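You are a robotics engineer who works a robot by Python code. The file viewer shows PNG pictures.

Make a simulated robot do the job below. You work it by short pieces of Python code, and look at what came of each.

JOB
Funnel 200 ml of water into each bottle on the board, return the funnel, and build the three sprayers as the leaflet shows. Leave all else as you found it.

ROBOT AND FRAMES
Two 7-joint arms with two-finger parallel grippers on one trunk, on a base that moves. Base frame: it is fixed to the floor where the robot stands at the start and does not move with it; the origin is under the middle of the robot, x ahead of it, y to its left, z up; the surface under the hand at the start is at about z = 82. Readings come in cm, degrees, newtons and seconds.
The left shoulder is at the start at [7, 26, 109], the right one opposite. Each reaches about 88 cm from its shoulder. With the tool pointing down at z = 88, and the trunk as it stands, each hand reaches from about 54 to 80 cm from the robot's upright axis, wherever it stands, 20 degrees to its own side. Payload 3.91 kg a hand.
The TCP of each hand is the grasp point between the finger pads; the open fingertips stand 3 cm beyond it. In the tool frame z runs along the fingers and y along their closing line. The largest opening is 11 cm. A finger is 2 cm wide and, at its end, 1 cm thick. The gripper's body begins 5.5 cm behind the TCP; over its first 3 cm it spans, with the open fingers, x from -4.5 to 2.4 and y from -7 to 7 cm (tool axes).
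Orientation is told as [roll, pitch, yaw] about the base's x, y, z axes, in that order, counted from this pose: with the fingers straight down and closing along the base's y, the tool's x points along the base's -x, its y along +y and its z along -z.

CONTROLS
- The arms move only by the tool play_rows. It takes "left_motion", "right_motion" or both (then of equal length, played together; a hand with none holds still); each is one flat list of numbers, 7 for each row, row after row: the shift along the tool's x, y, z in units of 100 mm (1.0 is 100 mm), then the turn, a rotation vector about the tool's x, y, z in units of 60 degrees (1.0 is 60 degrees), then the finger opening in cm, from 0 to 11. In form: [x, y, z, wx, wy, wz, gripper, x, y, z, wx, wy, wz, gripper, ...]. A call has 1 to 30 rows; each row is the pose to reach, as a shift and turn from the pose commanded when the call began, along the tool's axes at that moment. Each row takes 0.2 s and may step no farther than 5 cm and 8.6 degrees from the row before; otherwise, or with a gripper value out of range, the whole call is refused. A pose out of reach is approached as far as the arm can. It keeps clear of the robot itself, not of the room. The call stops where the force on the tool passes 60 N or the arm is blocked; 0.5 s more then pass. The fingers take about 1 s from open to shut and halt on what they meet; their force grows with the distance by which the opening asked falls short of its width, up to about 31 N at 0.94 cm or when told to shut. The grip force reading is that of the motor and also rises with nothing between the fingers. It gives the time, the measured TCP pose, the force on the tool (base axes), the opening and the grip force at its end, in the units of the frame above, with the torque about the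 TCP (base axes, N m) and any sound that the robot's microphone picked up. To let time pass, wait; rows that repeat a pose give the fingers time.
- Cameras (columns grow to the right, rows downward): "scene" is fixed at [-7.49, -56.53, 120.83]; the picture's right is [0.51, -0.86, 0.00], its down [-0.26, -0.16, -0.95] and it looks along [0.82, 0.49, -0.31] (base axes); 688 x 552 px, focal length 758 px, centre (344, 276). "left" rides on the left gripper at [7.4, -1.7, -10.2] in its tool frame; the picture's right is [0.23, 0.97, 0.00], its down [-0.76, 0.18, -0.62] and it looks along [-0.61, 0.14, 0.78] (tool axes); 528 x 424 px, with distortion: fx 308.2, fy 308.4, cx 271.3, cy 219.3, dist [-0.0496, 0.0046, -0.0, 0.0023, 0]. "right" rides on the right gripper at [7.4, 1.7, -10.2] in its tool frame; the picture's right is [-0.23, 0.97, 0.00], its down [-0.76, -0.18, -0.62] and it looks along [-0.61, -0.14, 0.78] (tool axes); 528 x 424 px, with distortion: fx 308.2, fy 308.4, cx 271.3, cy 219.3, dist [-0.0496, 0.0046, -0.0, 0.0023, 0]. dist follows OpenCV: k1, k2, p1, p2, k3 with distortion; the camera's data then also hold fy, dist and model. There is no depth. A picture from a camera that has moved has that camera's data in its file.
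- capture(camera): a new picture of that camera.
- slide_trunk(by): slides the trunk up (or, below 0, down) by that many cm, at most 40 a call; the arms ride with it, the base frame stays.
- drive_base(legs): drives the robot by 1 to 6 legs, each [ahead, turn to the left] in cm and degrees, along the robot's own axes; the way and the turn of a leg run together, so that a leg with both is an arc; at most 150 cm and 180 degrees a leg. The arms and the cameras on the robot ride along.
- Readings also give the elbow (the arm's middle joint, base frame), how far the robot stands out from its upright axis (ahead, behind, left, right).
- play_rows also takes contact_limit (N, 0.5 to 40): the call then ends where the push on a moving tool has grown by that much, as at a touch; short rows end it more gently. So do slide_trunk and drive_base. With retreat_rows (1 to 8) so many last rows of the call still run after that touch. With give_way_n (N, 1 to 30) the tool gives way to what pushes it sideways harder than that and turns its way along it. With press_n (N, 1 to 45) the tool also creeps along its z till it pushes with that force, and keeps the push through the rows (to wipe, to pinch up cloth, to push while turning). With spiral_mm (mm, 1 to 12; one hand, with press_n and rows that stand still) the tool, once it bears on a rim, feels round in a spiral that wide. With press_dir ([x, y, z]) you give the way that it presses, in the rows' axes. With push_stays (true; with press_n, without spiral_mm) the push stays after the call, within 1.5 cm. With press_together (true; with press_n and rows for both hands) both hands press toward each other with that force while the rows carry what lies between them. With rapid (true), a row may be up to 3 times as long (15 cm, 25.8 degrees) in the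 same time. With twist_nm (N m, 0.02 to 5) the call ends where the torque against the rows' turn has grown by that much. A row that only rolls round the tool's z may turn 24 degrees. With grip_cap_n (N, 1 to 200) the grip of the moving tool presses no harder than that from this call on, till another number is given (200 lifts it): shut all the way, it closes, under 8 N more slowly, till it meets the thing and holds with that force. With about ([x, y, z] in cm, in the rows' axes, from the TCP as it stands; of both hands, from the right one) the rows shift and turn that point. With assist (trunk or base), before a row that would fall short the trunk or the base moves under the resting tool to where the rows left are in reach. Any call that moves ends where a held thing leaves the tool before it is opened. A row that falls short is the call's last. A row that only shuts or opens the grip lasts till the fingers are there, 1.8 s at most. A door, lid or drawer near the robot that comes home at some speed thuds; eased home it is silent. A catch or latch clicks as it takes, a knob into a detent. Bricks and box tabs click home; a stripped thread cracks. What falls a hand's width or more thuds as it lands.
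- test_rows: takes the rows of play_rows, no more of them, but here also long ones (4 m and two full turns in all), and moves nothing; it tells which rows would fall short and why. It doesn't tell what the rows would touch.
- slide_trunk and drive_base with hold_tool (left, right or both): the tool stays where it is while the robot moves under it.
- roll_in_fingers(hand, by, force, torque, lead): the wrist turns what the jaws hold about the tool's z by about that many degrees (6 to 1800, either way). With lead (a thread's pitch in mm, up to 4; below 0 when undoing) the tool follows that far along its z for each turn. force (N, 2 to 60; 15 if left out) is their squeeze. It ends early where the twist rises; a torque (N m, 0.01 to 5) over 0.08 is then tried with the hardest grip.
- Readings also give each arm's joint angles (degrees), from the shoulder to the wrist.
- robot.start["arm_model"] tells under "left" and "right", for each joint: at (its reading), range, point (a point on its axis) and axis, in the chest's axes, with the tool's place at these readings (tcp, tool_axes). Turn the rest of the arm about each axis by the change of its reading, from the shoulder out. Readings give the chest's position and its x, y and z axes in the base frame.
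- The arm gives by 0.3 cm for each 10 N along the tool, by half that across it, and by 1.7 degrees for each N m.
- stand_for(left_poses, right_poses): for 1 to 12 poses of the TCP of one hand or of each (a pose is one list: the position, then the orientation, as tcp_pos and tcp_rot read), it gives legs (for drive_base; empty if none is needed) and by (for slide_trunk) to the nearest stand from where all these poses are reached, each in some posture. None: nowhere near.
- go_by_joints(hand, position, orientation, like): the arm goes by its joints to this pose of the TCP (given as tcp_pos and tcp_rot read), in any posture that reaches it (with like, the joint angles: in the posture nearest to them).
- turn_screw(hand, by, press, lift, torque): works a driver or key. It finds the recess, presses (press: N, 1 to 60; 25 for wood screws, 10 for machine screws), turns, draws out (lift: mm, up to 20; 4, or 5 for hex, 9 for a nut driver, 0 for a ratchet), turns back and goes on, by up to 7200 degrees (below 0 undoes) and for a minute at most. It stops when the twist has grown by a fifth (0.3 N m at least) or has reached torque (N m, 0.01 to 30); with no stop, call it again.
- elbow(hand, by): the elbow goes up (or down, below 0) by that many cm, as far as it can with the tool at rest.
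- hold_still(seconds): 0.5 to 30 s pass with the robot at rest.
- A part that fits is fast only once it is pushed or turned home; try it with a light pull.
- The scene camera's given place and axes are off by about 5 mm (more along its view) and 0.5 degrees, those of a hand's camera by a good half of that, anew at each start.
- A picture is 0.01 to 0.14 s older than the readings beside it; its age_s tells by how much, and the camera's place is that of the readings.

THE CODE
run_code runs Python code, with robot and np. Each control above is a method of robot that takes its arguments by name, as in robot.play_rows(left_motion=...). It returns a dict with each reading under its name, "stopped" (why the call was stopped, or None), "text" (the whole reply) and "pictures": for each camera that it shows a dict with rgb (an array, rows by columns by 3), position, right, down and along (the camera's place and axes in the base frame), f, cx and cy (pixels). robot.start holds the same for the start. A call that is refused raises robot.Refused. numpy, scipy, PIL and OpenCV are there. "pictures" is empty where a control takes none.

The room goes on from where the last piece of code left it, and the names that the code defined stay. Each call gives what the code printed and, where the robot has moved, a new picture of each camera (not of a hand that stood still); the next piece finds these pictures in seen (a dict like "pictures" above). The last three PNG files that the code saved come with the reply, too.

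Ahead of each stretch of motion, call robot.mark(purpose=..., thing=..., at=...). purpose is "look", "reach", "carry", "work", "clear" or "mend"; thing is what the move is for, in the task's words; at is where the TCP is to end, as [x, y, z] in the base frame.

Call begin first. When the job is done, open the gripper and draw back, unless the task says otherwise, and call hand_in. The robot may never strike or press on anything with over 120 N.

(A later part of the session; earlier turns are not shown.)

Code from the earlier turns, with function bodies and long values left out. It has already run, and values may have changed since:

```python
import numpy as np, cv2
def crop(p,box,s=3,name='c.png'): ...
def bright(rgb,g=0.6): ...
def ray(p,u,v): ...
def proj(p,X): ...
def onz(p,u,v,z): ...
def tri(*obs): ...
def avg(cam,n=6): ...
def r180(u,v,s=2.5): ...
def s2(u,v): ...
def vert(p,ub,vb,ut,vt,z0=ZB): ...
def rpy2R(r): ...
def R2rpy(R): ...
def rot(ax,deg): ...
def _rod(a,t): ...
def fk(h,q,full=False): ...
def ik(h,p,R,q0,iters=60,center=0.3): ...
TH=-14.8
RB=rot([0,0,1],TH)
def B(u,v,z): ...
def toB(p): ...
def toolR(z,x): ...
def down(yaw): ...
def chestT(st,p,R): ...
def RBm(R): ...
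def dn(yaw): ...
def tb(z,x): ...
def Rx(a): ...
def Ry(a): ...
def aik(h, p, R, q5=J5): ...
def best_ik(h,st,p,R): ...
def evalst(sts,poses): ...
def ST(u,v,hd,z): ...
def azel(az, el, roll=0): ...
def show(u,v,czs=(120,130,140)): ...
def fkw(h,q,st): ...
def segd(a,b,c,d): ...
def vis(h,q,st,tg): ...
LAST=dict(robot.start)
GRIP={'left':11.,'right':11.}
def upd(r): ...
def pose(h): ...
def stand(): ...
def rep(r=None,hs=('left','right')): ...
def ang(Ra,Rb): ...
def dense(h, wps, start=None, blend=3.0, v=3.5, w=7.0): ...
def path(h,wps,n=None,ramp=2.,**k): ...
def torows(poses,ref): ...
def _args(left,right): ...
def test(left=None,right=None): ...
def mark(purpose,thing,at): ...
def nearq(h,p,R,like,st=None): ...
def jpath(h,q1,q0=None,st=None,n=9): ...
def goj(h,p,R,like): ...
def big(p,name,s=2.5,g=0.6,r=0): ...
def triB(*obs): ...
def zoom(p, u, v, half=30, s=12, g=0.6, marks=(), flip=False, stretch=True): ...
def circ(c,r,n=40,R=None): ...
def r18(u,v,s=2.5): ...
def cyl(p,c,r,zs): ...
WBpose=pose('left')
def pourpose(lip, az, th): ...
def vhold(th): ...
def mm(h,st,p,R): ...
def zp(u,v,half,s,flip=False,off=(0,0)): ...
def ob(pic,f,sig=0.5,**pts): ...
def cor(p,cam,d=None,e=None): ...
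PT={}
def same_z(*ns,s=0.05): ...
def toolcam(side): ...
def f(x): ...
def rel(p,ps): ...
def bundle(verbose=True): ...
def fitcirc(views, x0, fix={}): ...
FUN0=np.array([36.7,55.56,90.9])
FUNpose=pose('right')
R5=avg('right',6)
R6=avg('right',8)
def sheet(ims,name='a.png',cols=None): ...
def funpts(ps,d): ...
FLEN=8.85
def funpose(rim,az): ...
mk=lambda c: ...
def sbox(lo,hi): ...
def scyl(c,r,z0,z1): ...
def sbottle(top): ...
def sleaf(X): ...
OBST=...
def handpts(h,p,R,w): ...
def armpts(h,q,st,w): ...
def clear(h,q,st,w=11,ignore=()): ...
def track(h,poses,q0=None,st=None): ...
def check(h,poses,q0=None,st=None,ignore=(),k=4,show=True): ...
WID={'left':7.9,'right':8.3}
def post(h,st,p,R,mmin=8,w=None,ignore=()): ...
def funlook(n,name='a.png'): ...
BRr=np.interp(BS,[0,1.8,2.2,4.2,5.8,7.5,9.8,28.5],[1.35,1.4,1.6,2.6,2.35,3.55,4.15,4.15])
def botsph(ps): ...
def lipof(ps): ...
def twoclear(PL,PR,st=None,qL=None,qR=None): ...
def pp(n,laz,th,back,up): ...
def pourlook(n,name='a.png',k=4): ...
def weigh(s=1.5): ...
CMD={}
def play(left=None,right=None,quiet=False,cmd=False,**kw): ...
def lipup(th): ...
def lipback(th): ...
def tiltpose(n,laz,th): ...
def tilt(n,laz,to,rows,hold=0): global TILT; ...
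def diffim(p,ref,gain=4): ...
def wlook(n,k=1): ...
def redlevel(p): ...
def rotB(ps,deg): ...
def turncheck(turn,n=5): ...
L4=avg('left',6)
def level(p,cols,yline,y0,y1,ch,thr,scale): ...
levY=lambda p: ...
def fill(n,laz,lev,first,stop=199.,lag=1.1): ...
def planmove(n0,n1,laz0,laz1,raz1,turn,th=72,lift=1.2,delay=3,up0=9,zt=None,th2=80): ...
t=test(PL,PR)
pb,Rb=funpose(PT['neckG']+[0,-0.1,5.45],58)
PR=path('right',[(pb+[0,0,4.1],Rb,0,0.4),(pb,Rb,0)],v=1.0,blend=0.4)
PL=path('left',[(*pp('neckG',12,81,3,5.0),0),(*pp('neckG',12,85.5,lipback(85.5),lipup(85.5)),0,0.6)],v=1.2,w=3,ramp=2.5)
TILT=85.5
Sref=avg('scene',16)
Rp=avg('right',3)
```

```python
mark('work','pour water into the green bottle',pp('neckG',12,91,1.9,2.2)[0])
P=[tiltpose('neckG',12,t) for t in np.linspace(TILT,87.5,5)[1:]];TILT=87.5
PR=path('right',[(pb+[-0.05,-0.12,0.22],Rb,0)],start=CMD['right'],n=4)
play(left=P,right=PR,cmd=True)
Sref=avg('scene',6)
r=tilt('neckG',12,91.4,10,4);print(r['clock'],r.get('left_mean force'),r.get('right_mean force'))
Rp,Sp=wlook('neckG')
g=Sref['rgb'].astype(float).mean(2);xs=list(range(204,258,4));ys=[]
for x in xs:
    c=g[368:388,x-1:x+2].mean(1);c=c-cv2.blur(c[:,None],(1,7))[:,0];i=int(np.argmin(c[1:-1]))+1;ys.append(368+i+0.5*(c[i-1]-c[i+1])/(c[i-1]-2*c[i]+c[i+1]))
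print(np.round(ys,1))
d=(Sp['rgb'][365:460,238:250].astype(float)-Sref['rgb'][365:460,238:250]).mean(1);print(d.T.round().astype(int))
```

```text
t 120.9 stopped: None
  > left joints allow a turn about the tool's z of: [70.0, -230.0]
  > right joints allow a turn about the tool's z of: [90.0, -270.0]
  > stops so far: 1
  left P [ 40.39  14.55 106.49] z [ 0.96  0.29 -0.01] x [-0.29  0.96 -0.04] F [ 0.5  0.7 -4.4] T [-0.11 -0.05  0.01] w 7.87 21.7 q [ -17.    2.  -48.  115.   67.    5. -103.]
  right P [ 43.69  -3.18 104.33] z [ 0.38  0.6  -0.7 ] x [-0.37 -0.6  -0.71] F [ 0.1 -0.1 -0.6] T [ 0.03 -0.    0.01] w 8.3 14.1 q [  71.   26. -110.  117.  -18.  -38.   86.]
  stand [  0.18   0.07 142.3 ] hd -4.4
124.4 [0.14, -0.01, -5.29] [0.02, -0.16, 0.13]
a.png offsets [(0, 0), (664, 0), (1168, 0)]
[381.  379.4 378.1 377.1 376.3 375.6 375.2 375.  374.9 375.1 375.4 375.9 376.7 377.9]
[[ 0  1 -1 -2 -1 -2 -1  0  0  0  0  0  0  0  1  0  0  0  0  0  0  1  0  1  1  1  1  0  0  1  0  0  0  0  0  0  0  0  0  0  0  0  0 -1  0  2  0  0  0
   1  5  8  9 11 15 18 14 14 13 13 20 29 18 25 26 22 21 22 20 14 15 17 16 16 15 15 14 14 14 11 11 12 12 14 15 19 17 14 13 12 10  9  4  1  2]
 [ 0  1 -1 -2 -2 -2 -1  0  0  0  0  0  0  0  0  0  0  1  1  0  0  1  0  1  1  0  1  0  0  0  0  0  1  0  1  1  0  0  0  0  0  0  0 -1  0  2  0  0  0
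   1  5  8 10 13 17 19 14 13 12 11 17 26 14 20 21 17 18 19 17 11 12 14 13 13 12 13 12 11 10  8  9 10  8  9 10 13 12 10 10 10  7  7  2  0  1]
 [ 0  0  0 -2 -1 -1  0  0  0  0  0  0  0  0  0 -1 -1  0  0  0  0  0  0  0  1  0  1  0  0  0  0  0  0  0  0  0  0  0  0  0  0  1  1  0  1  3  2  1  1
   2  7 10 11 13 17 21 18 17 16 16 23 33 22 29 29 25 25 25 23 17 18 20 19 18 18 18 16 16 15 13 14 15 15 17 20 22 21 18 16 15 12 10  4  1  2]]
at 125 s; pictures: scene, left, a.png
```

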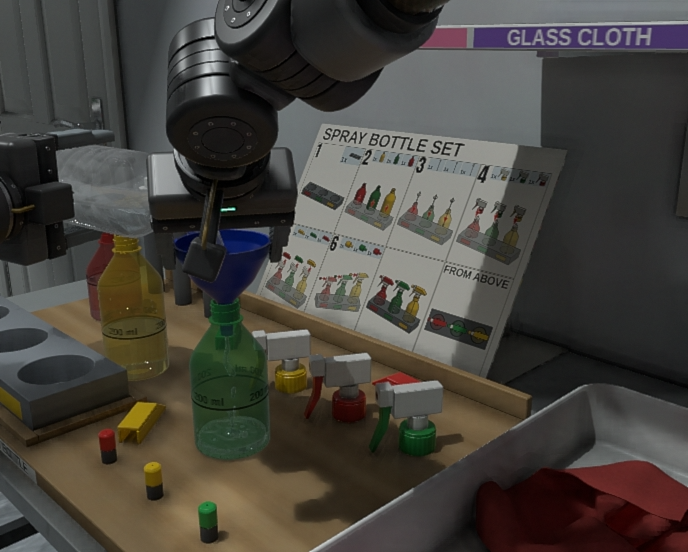

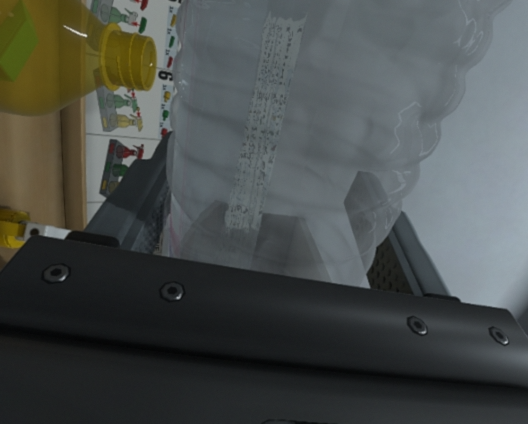

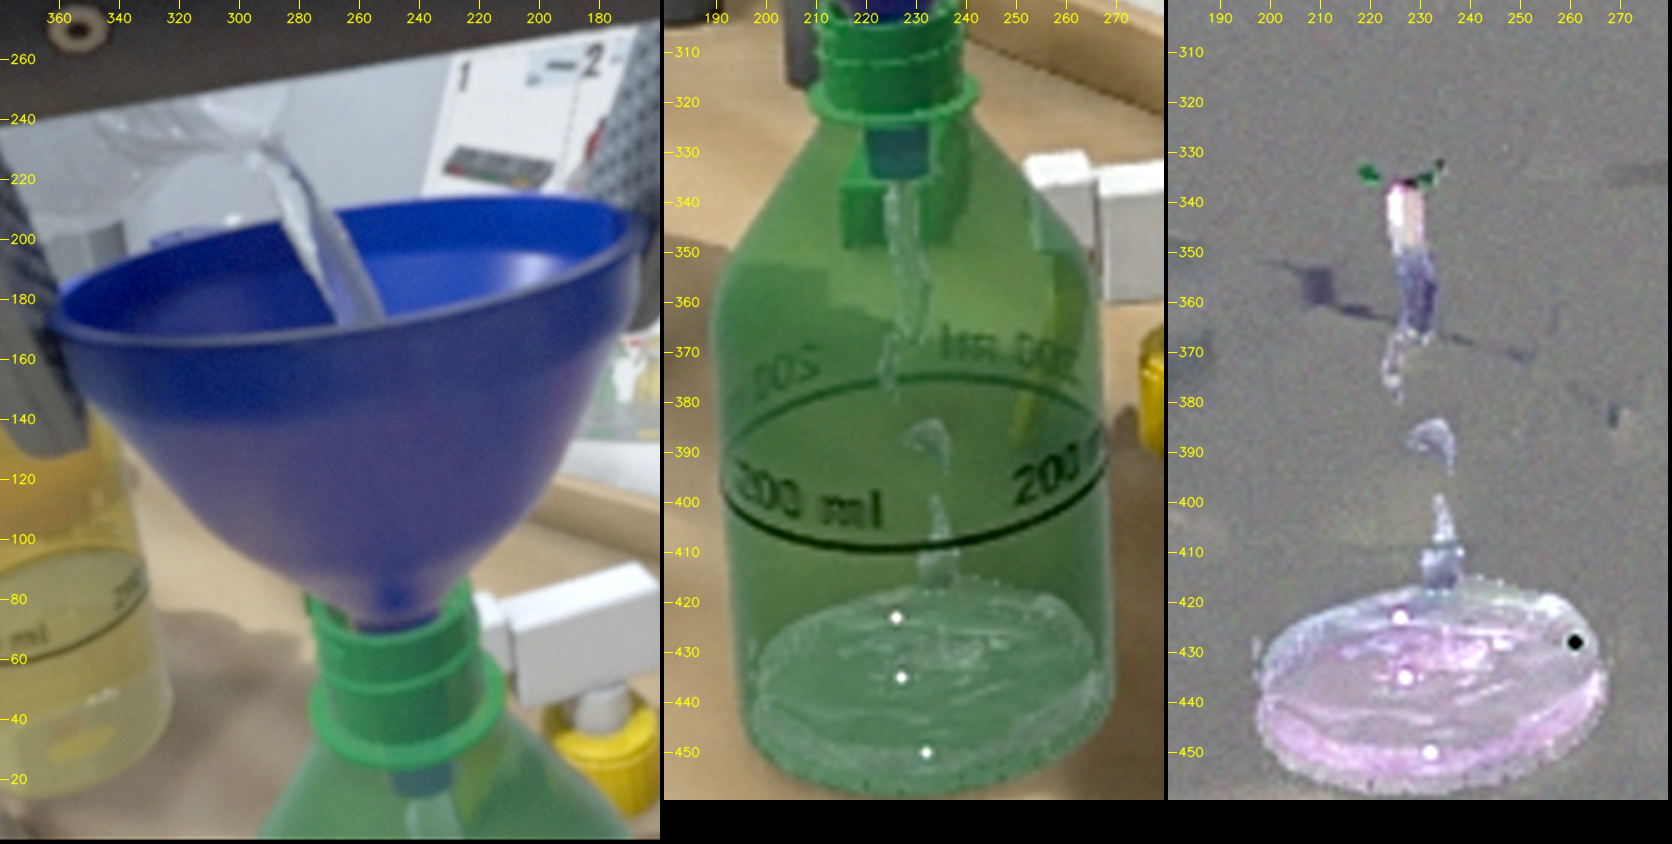

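```python
gl=np.poly1d(np.polyfit(xs,ys,4))
levG=lambda p:level(p,[207,211,215,219,243,246,249,252],gl,360,450,(0,0,1),5,4.3)
fill('neckG',12,levG,92.5,stop=200.)
Rp,Sp=wlook('neckG',10);print(levG(Sp))
```

```text
[(128.6, np.float64(81.7), 92.5), (129.5, np.float64(105.3), 92.5), (130.4, np.float64(113.0), 92.5), (131.3, np.float64(125.2), 92.5), (132.2, np.float64(133.8), 92.5), (133.0, np.float64(137.2), 92.5), (133.9, np.float64(142.8), 92.5), (134.8, np.float64(156.8), 92.8), (135.7, np.float64(167.1), 92.8), (136.6, np.float64(174.2), 92.8), (137.4, np.float64(181.9), 92.8), (138.3, np.float64(191.6), 92.8)] q 9.4
141.5 [0.18, 0.01, -3.42] [0.19, 0.09, -0.15]
a.png offsets [(0, 0), (664, 0), (1168, 0)]
201.3216108113292
at 142 s; pictures: scene, left, a.png
```

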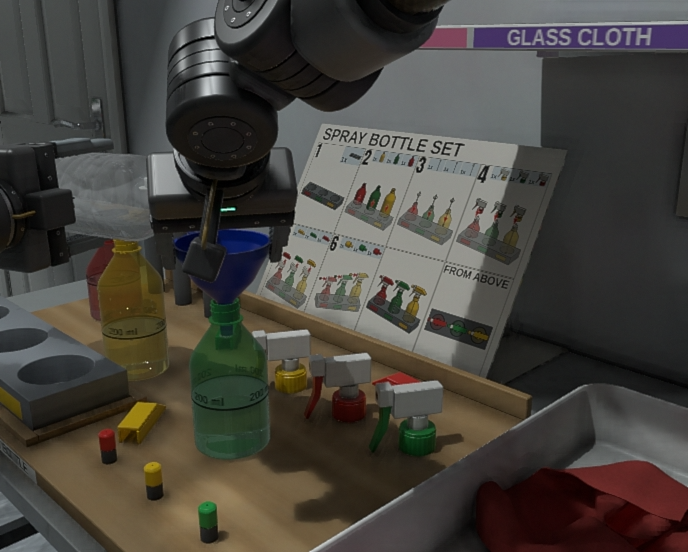

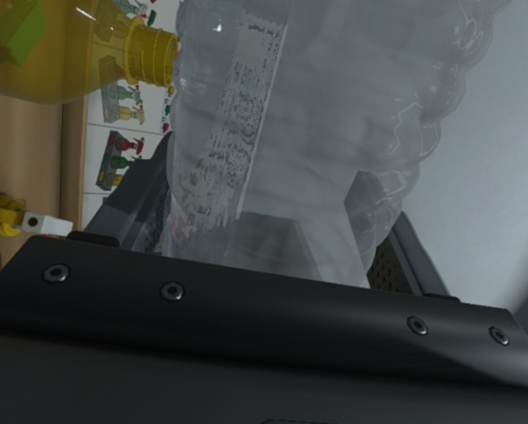

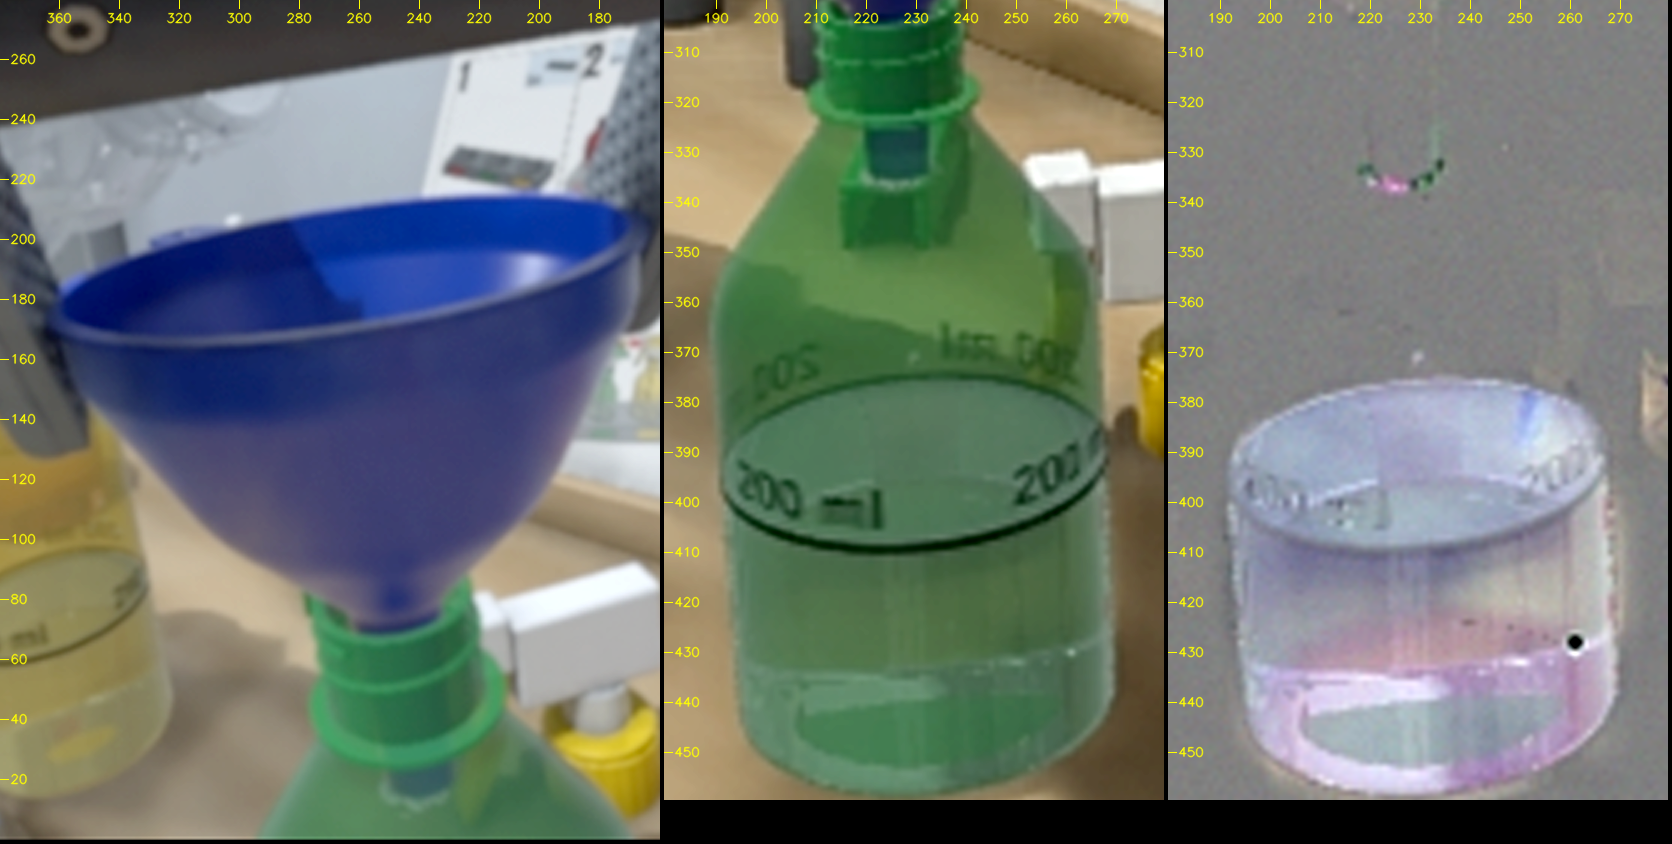

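```python
def sweep(h,q,turn,n=13,w=None,st=None):
    st=st or stand();m={}
    for t in np.linspace(0,1,n):
        for k,v in clear(h,q,(st[0],st[1],st[2]+turn*t,st[3]),w or WID[h]).items():
            if v<m.get(k,(99,))[0]: m[k]=(v,t)
    print('  sweep',h,', '.join('%s/%s %.1f@%.1f'%(*kk,*v) for kk,v in sorted(m.items(),key=lambda a:a[1][0])[:3]))
pr=toB(pose('right')[0]);Rr=pose('right')[1]
PL=path('left',[(*pp('neckG',12,76,10,10),0),((41,30,116),azel(10,5,180)@rot([0,0,1],35),0),((44,40,118),azel(10,5,180),0)],v=2.6,w=6,ramp=2.5,blend=4)
print(lipof(PL[8][:2]));qL=check('left',PL);sweep('left',qL,61)
for az,rim in ((58,(44,-2.6,111.8)),(40,(47,-2.6,111.8)),(30,(50,-2.6,111.8))):
    PR=[(*pose('right'),0)]*3+path('right',[(pr+[0,0,5.5],Rr,0,0.6),(*funpose(rim,az),0)],v=2.4,w=5,ramp=2.5,blend=1.2)
    qR=check('right',PR);twoclear(PL,PR);sweep('right',qR,61)
    st=stand();st2=(st[0],st[1],st[2]+61,st[3]);a=rotB(funpose(rim,az),61)
    check('right',path('right',[(*funpose(FUN0+[0,0,9],62),0),(*funpose(FUN0,62),0)],start=(B(*a[0]),a[1])),qR,st2,ignore=('stand',))
```

```text
(array([ 42.41,  14.73, 123.26]), np.float64(49.85600106164405))
 check left 19 rows margin 0 jump 16 end q [-30.  34.  -1. 140.  32. -33.  16.] elbow [ -2.  47. 114.] | finger/botY 2.7@0, body/botY 10.0@0, body/rack 11.8@0, body/botG 12.0@0
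  sweep left body/botY 20.5@0.0, cam/botY 20.6@0.0, finger/botR 20.8@0.0
 check right 11 rows margin 18 jump 4 end q [  83.   25. -108.  126.  -30.  -38.  104.] elbow [ 39. -43. 137.] | finger/botG 4.1@0, body/shelf 4.9@10, finger/shelf 7.3@10, w5/shelf 9.0@5
 pair: water/funnel 1.6@0, water/finger 2.5@0, water/botY 3.6@0, water/body 3.9@0, water/w7 7.1@0, water/botG 7.9@0
  sweep right body/shelf 4.5@0.1, elbow/shelf 6.8@0.5, finger/shelf 6.8@0.1
 check right 13 rows margin 19 jump 10 end q [  63.   -2. -112.   54.  -22.  -43.  125.] elbow [ 40.  21. 124.] | cam/rack 3.8@12, body/rack 5.9@12, finger/rack 6.2@12, finger/table 6.4@12
 check right 13 rows margin 20 jump 9 end q [  85.   18. -108.  124.  -42.  -51.  131.] elbow [ 41. -38. 138.] | body/shelf 3.7@12, finger/botG 4.1@0, finger/shelf 6.4@12, w5/shelf 9.0@5
 pair: water/funnel 1.6@0, water/finger 2.5@0, water/botY 3.6@0, water/body 3.9@0, water/w7 7.1@0, water/botG 7.9@0
  sweep right body/shelf 3.1@0.1, finger/shelf 5.9@0.1, elbow/shelf 8.2@0.5
 check right 11 rows margin 20 jump 10 end q [  64.   -3. -115.   54.  -22.  -42.  129.] elbow [ 40.  22. 124.] | cam/rack 3.8@10, body/rack 5.9@10, finger/rack 6.2@10, finger/table 6.4@10
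 check right 15 rows margin 21 jump 10 end q [  86.   13. -107.  119.  -54.  -53.  148.] elbow [ 42. -35. 139.] | body/shelf 1.8@14, finger/botG 4.1@0, finger/shelf 5.0@14, w7/shelf 7.8@14
 pair: water/funnel 1.6@0, water/finger 2.5@0, water/botY 3.6@0, water/body 3.9@0, water/w7 7.1@0, water/botG 7.9@0
  sweep right body/shelf 1.2@0.1, finger/shelf 4.6@0.1, w7/shelf 7.3@0.1
 check right 11 rows margin 19 jump 9 end q [  65.   -4. -119.   53.  -24.  -41.  133.] elbow [ 40.  22. 125.] | cam/rack 3.8@10, body/rack 5.9@10, finger/rack 6.2@10, finger/table 6.4@10
at 142 s; pictures: none, as the robot has not moved
```

```python
PL=path('left',[(*pp('neckG',12,76,10,9),0),((43,33,113),azel(8,5,180)@rot([0,0,1],35),0),((50,46,112),azel(2,5,180),0)],v=2.6,w=6,ramp=2.5,blend=4)
qL=check('left',PL);sweep('left',qL,61)
PR=[(*pose('right'),0)]*3+path('right',[(pr+[0,0,5.5],Rr,0,0.6),(*funpose((43.8,-2.6,110.8),58),0)],v=2.4,w=5,ramp=2.5,blend=1.2)
qR=check('right',PR);twoclear(PL,PR);sweep('right',qR,61)
t=test(PL,PR)
if 'every row' in t['text']:
    mark('carry','funnel back to its stand',toB(FUNpose[0]))
    play(left=PL,right=PR);print('elbow',toB(LAST['right_elbow']))
    if turncheck(61,16)>3.5:
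        r=robot.drive_base(legs=[[0,61]]);rep(r);print('elbow',toB(LAST['right_elbow']))
```

```text
check left 19 rows margin 7 jump 14 end q [-20.  66. -28. 117.  48. -18.  47.] elbow [  8.  59. 125.] | finger/botY 2.7@0, body/botY 10.0@0, body/rack 11.8@0, body/botG 12.0@0
  sweep left finger/tube1 12.5@0.0, finger/botR 14.5@0.0, cam/botR 14.8@0.0
 check right 10 rows margin 19 jump 3 end q [  81.   25. -109.  125.  -29.  -39.  102.] elbow [ 39. -43. 136.] | finger/botG 4.1@0, body/shelf 5.2@9, finger/shelf 8.0@9, w5/shelf 9.0@5
 pair: water/funnel 1.6@0, water/finger 2.5@0, water/botY 3.6@0, water/body 4.0@0, water/botR 4.5@16, water/w7 7.1@0
  sweep right body/shelf 4.9@0.1, elbow/shelf 6.1@0.5, fore/shelf 6.2@0.6
test(19 rows): every row is in reach
t 146.5 stopped: None
  > left joints allow a turn about the tool's z of: [220.0, -130.0]
  > right joints allow a turn about the tool's z of: [70.0, -280.0]
  > stops so far: 1
  left P [ 49.73  46.31 111.77] z [ 1.    0.04 -0.09] x [-0.09 -0.   -1.  ] F [-0.8 -0.2 -4. ] T [-0.03  0.    0.02] w 7.84 21.5 q [-19.  66. -30. 116.  49. -18.  48.]
  right P [ 43.41  -3.2  111.27] z [ 0.38  0.6  -0.7 ] x [-0.37 -0.6  -0.71] F [0.  0.3 0.5] T [0.   0.02 0.  ] w 8.32 14.3 q [  81.   26. -108.  125.  -29.  -39.  102.]
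  stand [  0.1    0.14 142.36] hd -4.5
elbow [ 38.92 -42.78 136.09]
 turn clearance [(np.float64(12.4), ('finger', 'tube1')), (np.float64(4.7), ('body', 'shelf'))]
t 149.8 stopped: None
  > stops so far: 1
  left P [-17.46  65.79 111.85] z [ 0.43  0.9  -0.08] x [-0.03 -0.07 -1.  ] F [-0.5 -0.4 -3.3] T [ 0.04 -0.03 -0.01] w 7.84 21.1 q [-19.  66. -30. 116.  50. -17.  48.]
  right P [ 23.29  36.92 111.34] z [-0.35  0.62 -0.7 ] x [ 0.35 -0.61 -0.71] F [-0.7 -0.7  0.1] T [-0.03 -0.02  0.04] w 8.32 14.9 q [  81.   26. -108.  125.  -29.  -39.  102.]
  stand [  0.09   0.15 142.36] hd 57.7
elbow [ 55.89  13.89 135.79]
at 150 s; pictures: scene, right, left
```

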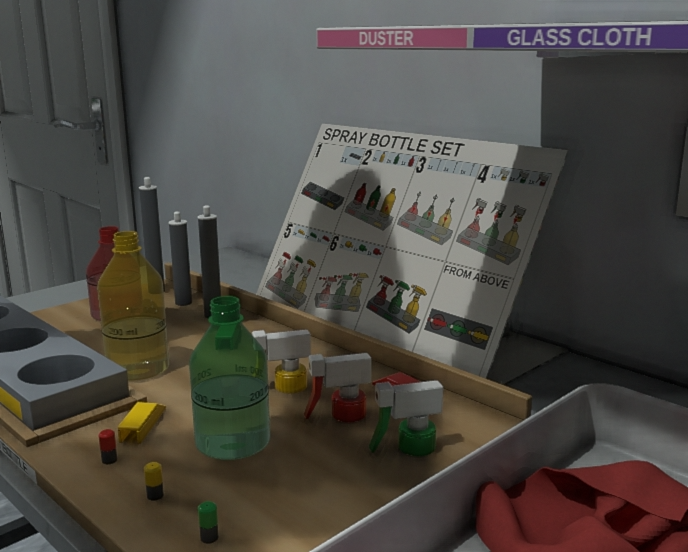

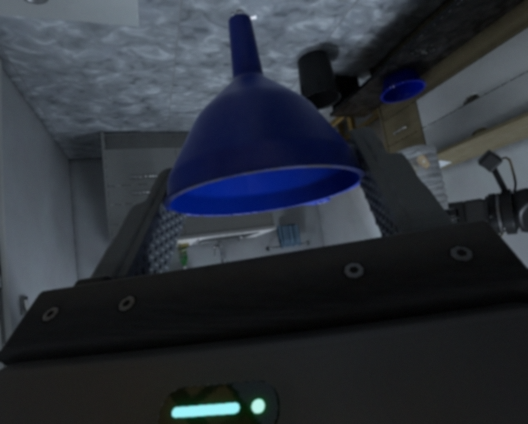

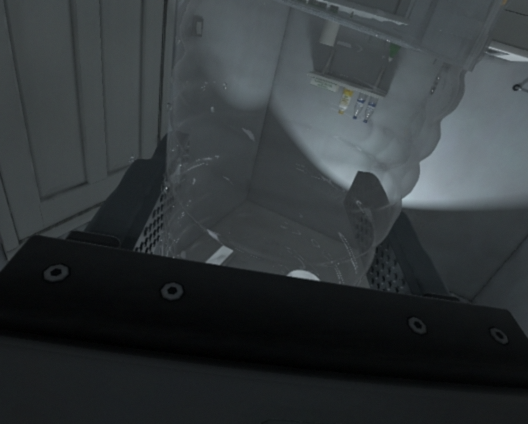

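```python
p0=toB(FUNpose[0]);Rf0=FUNpose[1]
PR=path('right',[(p0+[-0.8,-1.2,10],Rf0,0),(p0+[0,0,4.6],Rf0,0,0.5)],v=3,w=6,ramp=2.5,blend=4)
check('right',PR);test(right=PR)
play(right=PR)
_=funlook(FUN0-[0,0,5.3]) if False else None
Rp=avg('right',5);c=cor(Rp,'right');P_=pose('right');print(funpts(P_,FLEN))
sheet([zoom(Rp,244,55,(70,55),8,flip=True,marks=[proj(c,circ(funpts(P_,FLEN),0.5)),proj(c,circ(FUN0-[0,0,5.3],1.5))]),zoom(R5,244,55,(70,55),5,flip=True,marks=[proj(cor(R5,'right'),circ(FUN0-[0,0,5.3],1.5))])])
```

```text
check right 16 rows margin 20 jump 7 end q [  65.    4. -106.   65.  -28.  -50.  126.] elbow [ 44.  21. 126.] | finger/stand 7.3@15, cam/rack 8.0@15, finger/rack 9.2@15, body/rack 10.2@15
test(16 rows): every row is in reach
t 153.4 stopped: None
  > right joints allow a turn about the tool's z of: [160.0, -340.0]
  > stops so far: 1
  right P [36.72 54.8  95.84] z [ 0.34  0.62 -0.7 ] x [-0.33 -0.62 -0.71] F [-0.   0.8 -0.3] T [-0.02  0.01  0.01] w 8.32 14.4 q [  66.    3. -107.   65.  -28.  -49.  128.]
  stand [ -0.15   0.25 142.5 ] hd 57.7
[37.06 55.49 86.52]
a.png offsets [(0, 0), (1124, 0)]
at 153 s; pictures: scene, right, a.png
```

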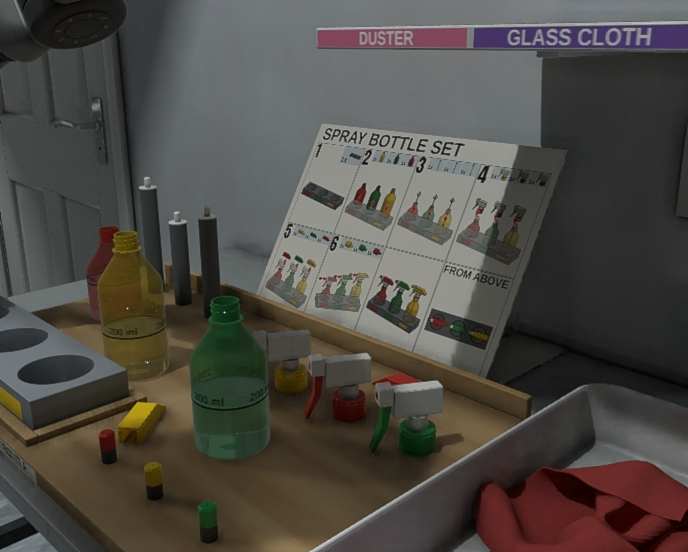

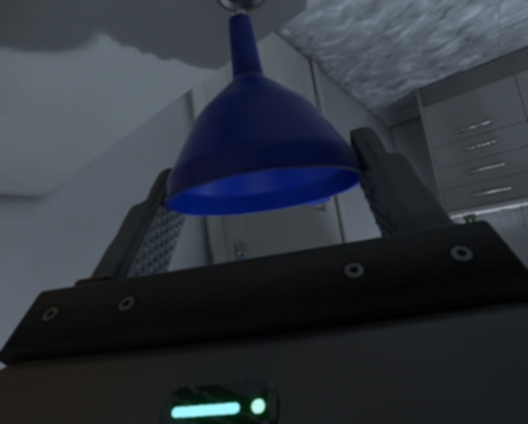

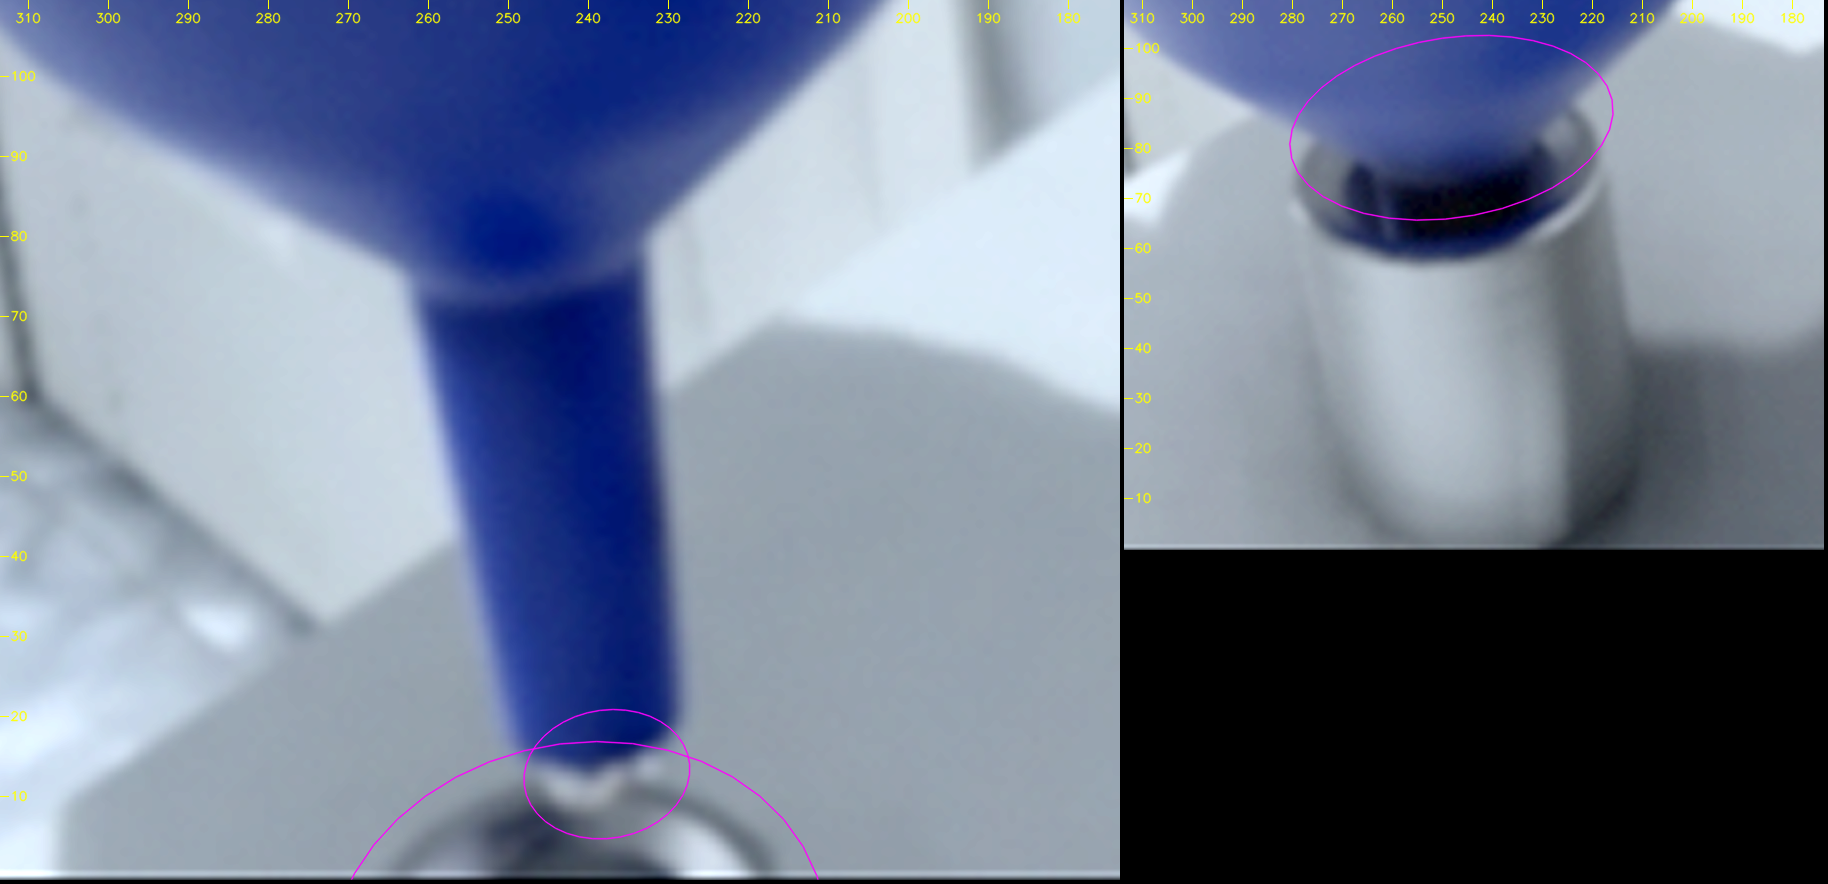

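```python
PR=path('right',[(p0+[0,0,3.4],Rf0,0,0.6),(p0+[0,0,-0.15],Rf0,0)],v=0.7,blend=0.3)
r=play(right=PR,contact_limit=4)
Rp=avg('right',5)
sheet([zoom(Rp,264,120,(120,120),3,flip=True),zoom(R5,264,120,(120,120),3,flip=True)])
```

```text
t 156.1 stopped: None
  > right joints allow a turn about the tool's z of: [150.0, -330.0]
  > stops so far: 1
  right P [36.31 54.6  91.18] z [ 0.34  0.62 -0.7 ] x [-0.33 -0.62 -0.71] F [ 1.2 -0.1  2.4] T [ 0.01 -0.09 -0.03] w 8.32 14.4 q [  62.    0. -111.   55.  -21.  -45.  124.]
  stand [ -0.1    0.09 142.35] hd 57.6
a.png offsets [(0, 0), (724, 0)]
at 156 s; pictures: scene, right, a.png
```

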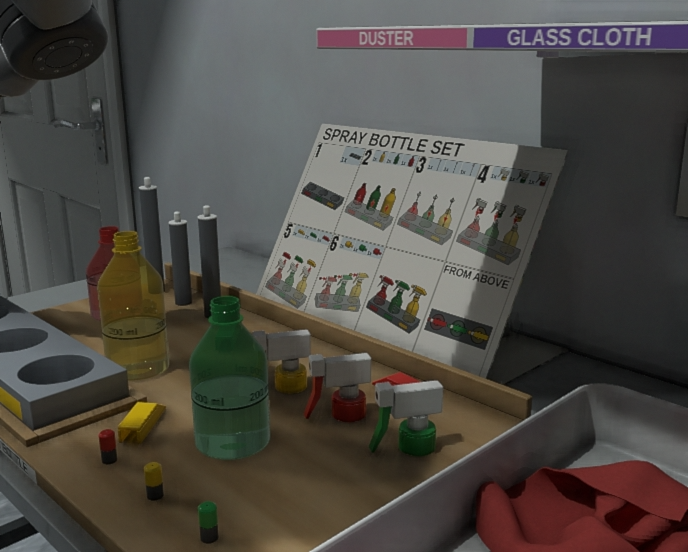

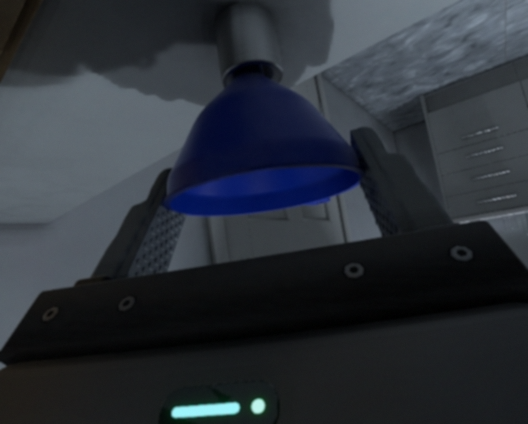

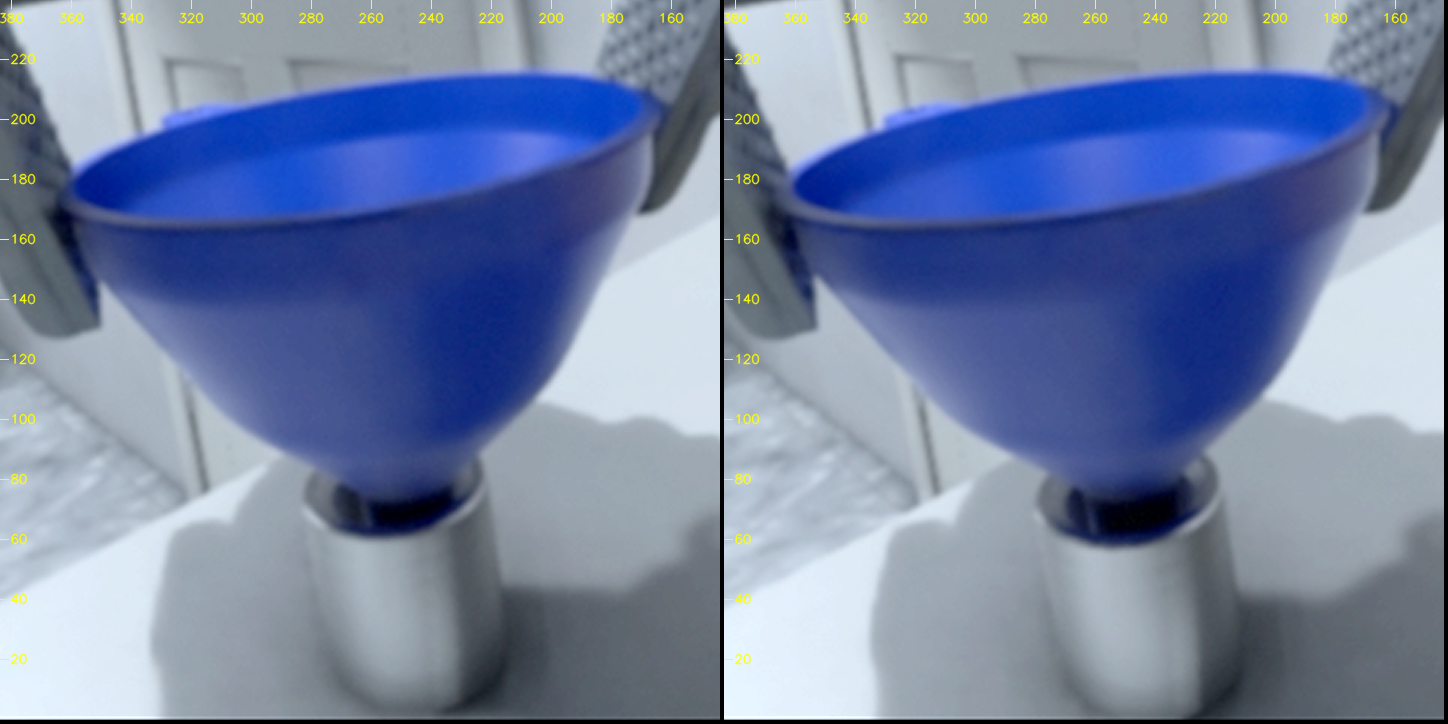

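```python
WID['right']=11
p,R=pose('right');p0=toB(p);dz=RB.T@R[:,2]
def chestpt(x,y,z,st=None):
    st=st or stand();return toB(rot([0,0,1],st[2])@np.array([x,y,z])+[st[0],st[1],st[3]])
for cp,az,el in (((43,0,-31),62,45),((42,-8,-27),30,45),((44,-5,-24),20,45),((40,-5,-30),45,55)):
    hd=stand()[2]-TH
    PR=[(p,R,11)]*1+path('right',[(p0-8*dz,R,11),(chestpt(*cp),azel(hd+az,el,180),11)],v=3,w=6,blend=4)
    print(cp,az,el);q=check('right',PR,ignore=('stand',));sweep('right',q,-62)
for cz in (112,120,126):
  for hd in (-15,-5,5):
    print(cz,hd,[mm('left',ST(0,0,hd,cz),toB(WBpose[0]),azel(a,5,180)) for a in (-12,-6)])
```

```text
(43, 0, -31) 62 45
 check right 17 rows margin 18 jump 10 end q [  79.   26. -105.  126.  -32.  -40.  102.] elbow [ 56.  14. 135.] | cam/rack 3.6@0, finger/rack 5.5@0, body/rack 5.6@0, finger/table 6.2@0
  sweep right elbow/shelf 4.7@0.3, body/shelf 5.4@0.9, fore/shelf 5.8@0.4
(42, -8, -27) 30 45
 check right 17 rows margin 3 jump 115 end q [  -2.  -20.  -12.  141.  -10. -101.  -17.] elbow [ 15.   0. 107.] | cam/rack 3.6@0, finger/rack 5.5@0, body/rack 5.6@0, finger/table 6.2@0
  sweep right finger/shelf 7.0@0.8, body/shelf 7.3@0.8, finger/botY 12.2@0.3
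(44, -5, -24) 20 45
 check right 17 rows margin 0 jump 83 end q [   8.  -16.  -18.  138.  -33. -108.   23.] elbow [ 20.   5. 107.] | cam/rack 3.6@0, finger/rack 5.5@0, body/rack 5.6@0, finger/table 6.2@0
  sweep right finger/shelf 5.2@0.8, body/shelf 7.9@0.8, w7/shelf 13.8@0.8
(40, -5, -30) 45 55
 check right 16 rows margin 7 jump 8 end q [  84.   18. -101.  137.  -72.  -47.  157.] elbow [ 53.  18. 138.] | cam/rack 3.6@0, finger/rack 5.5@0, body/rack 5.6@0, finger/table 6.2@0
  sweep right elbow/shelf 7.8@0.4, body/shelf 8.0@0.8, finger/shelf 9.3@0.8
112 -15 [' 68', ' 64']
112 -5 [' 67', ' 71']
112 5 [' 55', ' 59']
120 -15 [' 66', ' 70']
120 -5 [' 57', ' 62']
120 5 [' 43', ' 49']
126 -15 [' 56', ' 61']
126 -5 [' 46', ' 52']
126 5 [' 25', ' 35']
at 156 s; pictures: none, as the robot has not moved
```

```python
hd=stand()[2]-TH;pe=chestpt(42,-1,-29)
PR=[(p,R,11)]*1+path('right',[(p0-8*dz,R,11,0.7),(pe,azel(hd+55,50,180),11)],v=3,w=6,blend=4)
GRIP['right']=11
PR=[(p,R,11)]*2+path('right',[(p0-8*dz,R,11,0.7),(pe,azel(hd+55,50,180),11)],v=3,w=6,blend=4)
q=check('right',PR,ignore=('stand',));sweep('right',q,-68);t=test(right=PR)
if 'every row' in t['text']:
    mark('clear','funnel',pe)
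    play(right=PR);R12=avg('right',3)
    if turncheck(-68,18)>4:
        mark('carry','water bottle back to its place',toB(WBpose[0]))
        r=robot.drive_base(legs=[[0,-68]]);rep(r);print('elbow',toB(LAST['right_elbow']))
big(R12,'a.png',2,r=180)
```

```text
check right 17 rows margin 13 jump 7 end q [  82.   21. -100.  131.  -54.  -43.  129.] elbow [ 54.  17. 137.] | cam/rack 3.6@0, finger/rack 5.5@0, body/rack 5.6@0, finger/table 6.2@0
  sweep right body/shelf 6.3@0.8, elbow/shelf 6.9@0.3, finger/shelf 7.3@0.8
test(17 rows): every row is in reach
t 160.6 stopped: None
  > right joints allow a turn about the tool's z of: [40.0, -300.0]
  > stops so far: 1
  right P [ 23.17  35.14 113.28] z [-0.25  0.59 -0.77] x [ 0.29 -0.71 -0.64] F [ 0.2  0.1 -0.2] T [0.01 0.   0.02] w 11.02 0.0 q [  83.   21. -101.  130.  -53.  -43.  128.]
  stand [ -0.05   0.06 142.2 ] hd 57.7
 turn clearance [(np.float64(10.0), ('finger', 'tube1')), (np.float64(6.2), ('body', 'shelf'))]
t 164.4 stopped: None
  > stops so far: 1
  left P [ 54.81  40.45 111.67] z [ 0.99 -0.07 -0.08] x [-0.08  0.01 -1.  ] F [-0.8 -1.3 -3.2] T [-0.01 -0.02  0.  ] w 7.84 21.6 q [-19.  66. -30. 116.  49. -18.  48.]
  right P [ 41.25  -8.64 113.19] z [ 0.46  0.45 -0.77] x [-0.55 -0.53 -0.64] F [ 0.1 -0.4 -0.1] T [ 0.02 -0.    0.01] w 11.02 0.0 q [  83.   21. -101.  130.  -53.  -43.  128.]
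  stand [  0.13   0.11 142.3 ] hd -10.7
elbow [ 35.13 -44.15 137.41]
at 164 s; pictures: scene, right, left, a.png
```

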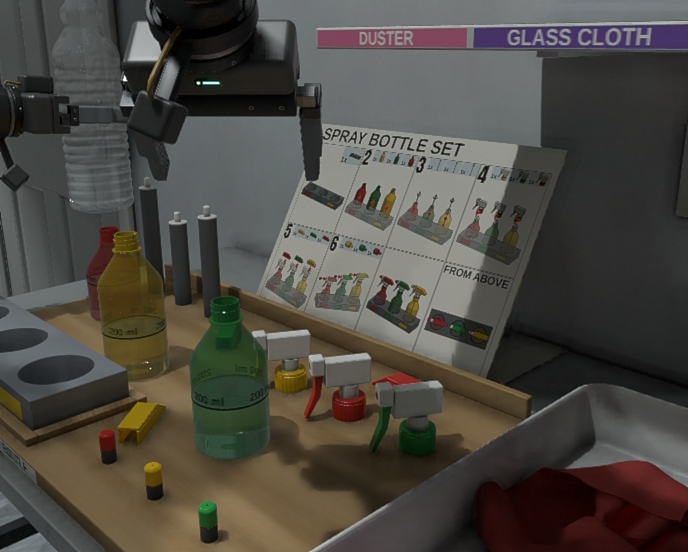

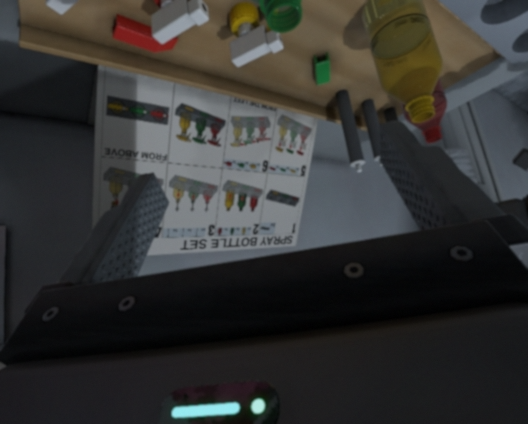

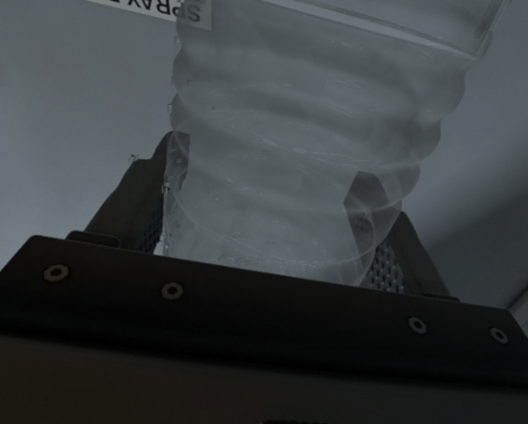

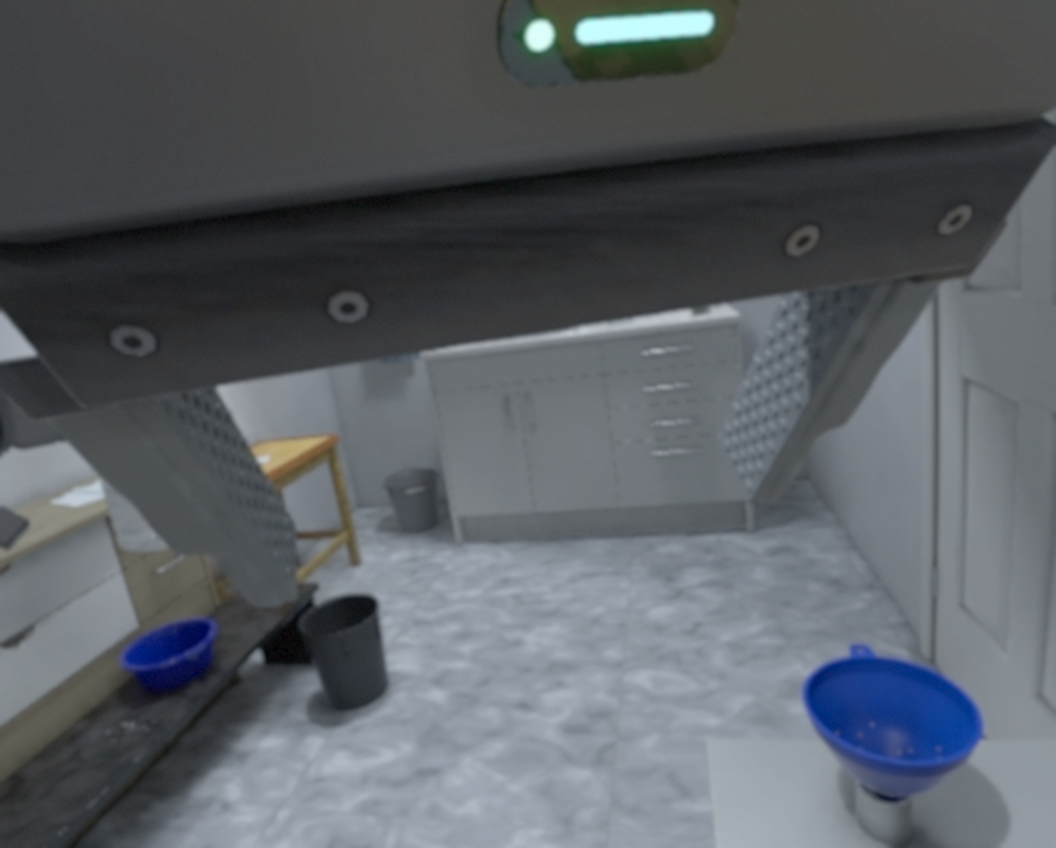

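```python
c=cor(R12,'right')
for z in (0,10,20): print(z,[toB(onz(c,*r18(*a,2),z)).round() for a in [(316,588),(80,845),(238,680)]])
for z in (85,92): print(z,[toB(onz(c,*r18(*a,2),z)).round() for a in [(105,507),(5,560)]])
R13=avg('right',10);S13=avg('scene',10);P13=pose('right');PL13=pose('left')
sheet([zoom(R13,290,90,(170,90),5,flip=True)],'a.png')
sheet([zoom(S13,155,160,(28,28),12),zoom(S13,312,160,(28,28),12),zoom(S13,120,110,(28,28),12)],'b.png',cols=2)
sheet([zoom(L4,100,110,(90,100),5,flip=True),zoom(R6,80,60,(80,60),6,flip=True)],'c.png')
```

```text
0 [array([-128.,  237.,    0.]), array([-121.,  111.,    0.]), array([-122.,  175.,    0.])]
10 [array([-115.,  219.,   10.]), array([-108.,  104.,   10.]), array([-109.,  162.,   10.])]
20 [array([-101.,  201.,   20.]), array([-95.,  96.,  20.]), array([-96., 149.,  20.])]
85 [array([-84., 115.,  85.]), array([-80.,  92.,  85.])]
92 [array([-59.,  95.,  92.]), array([-56.,  77.,  92.])]
b.png offsets [(0, 0), (676, 0), (0, 676)]
c.png offsets [(0, 0), (904, 0)]
at 164 s; pictures: a.png, b.png, c.png
```

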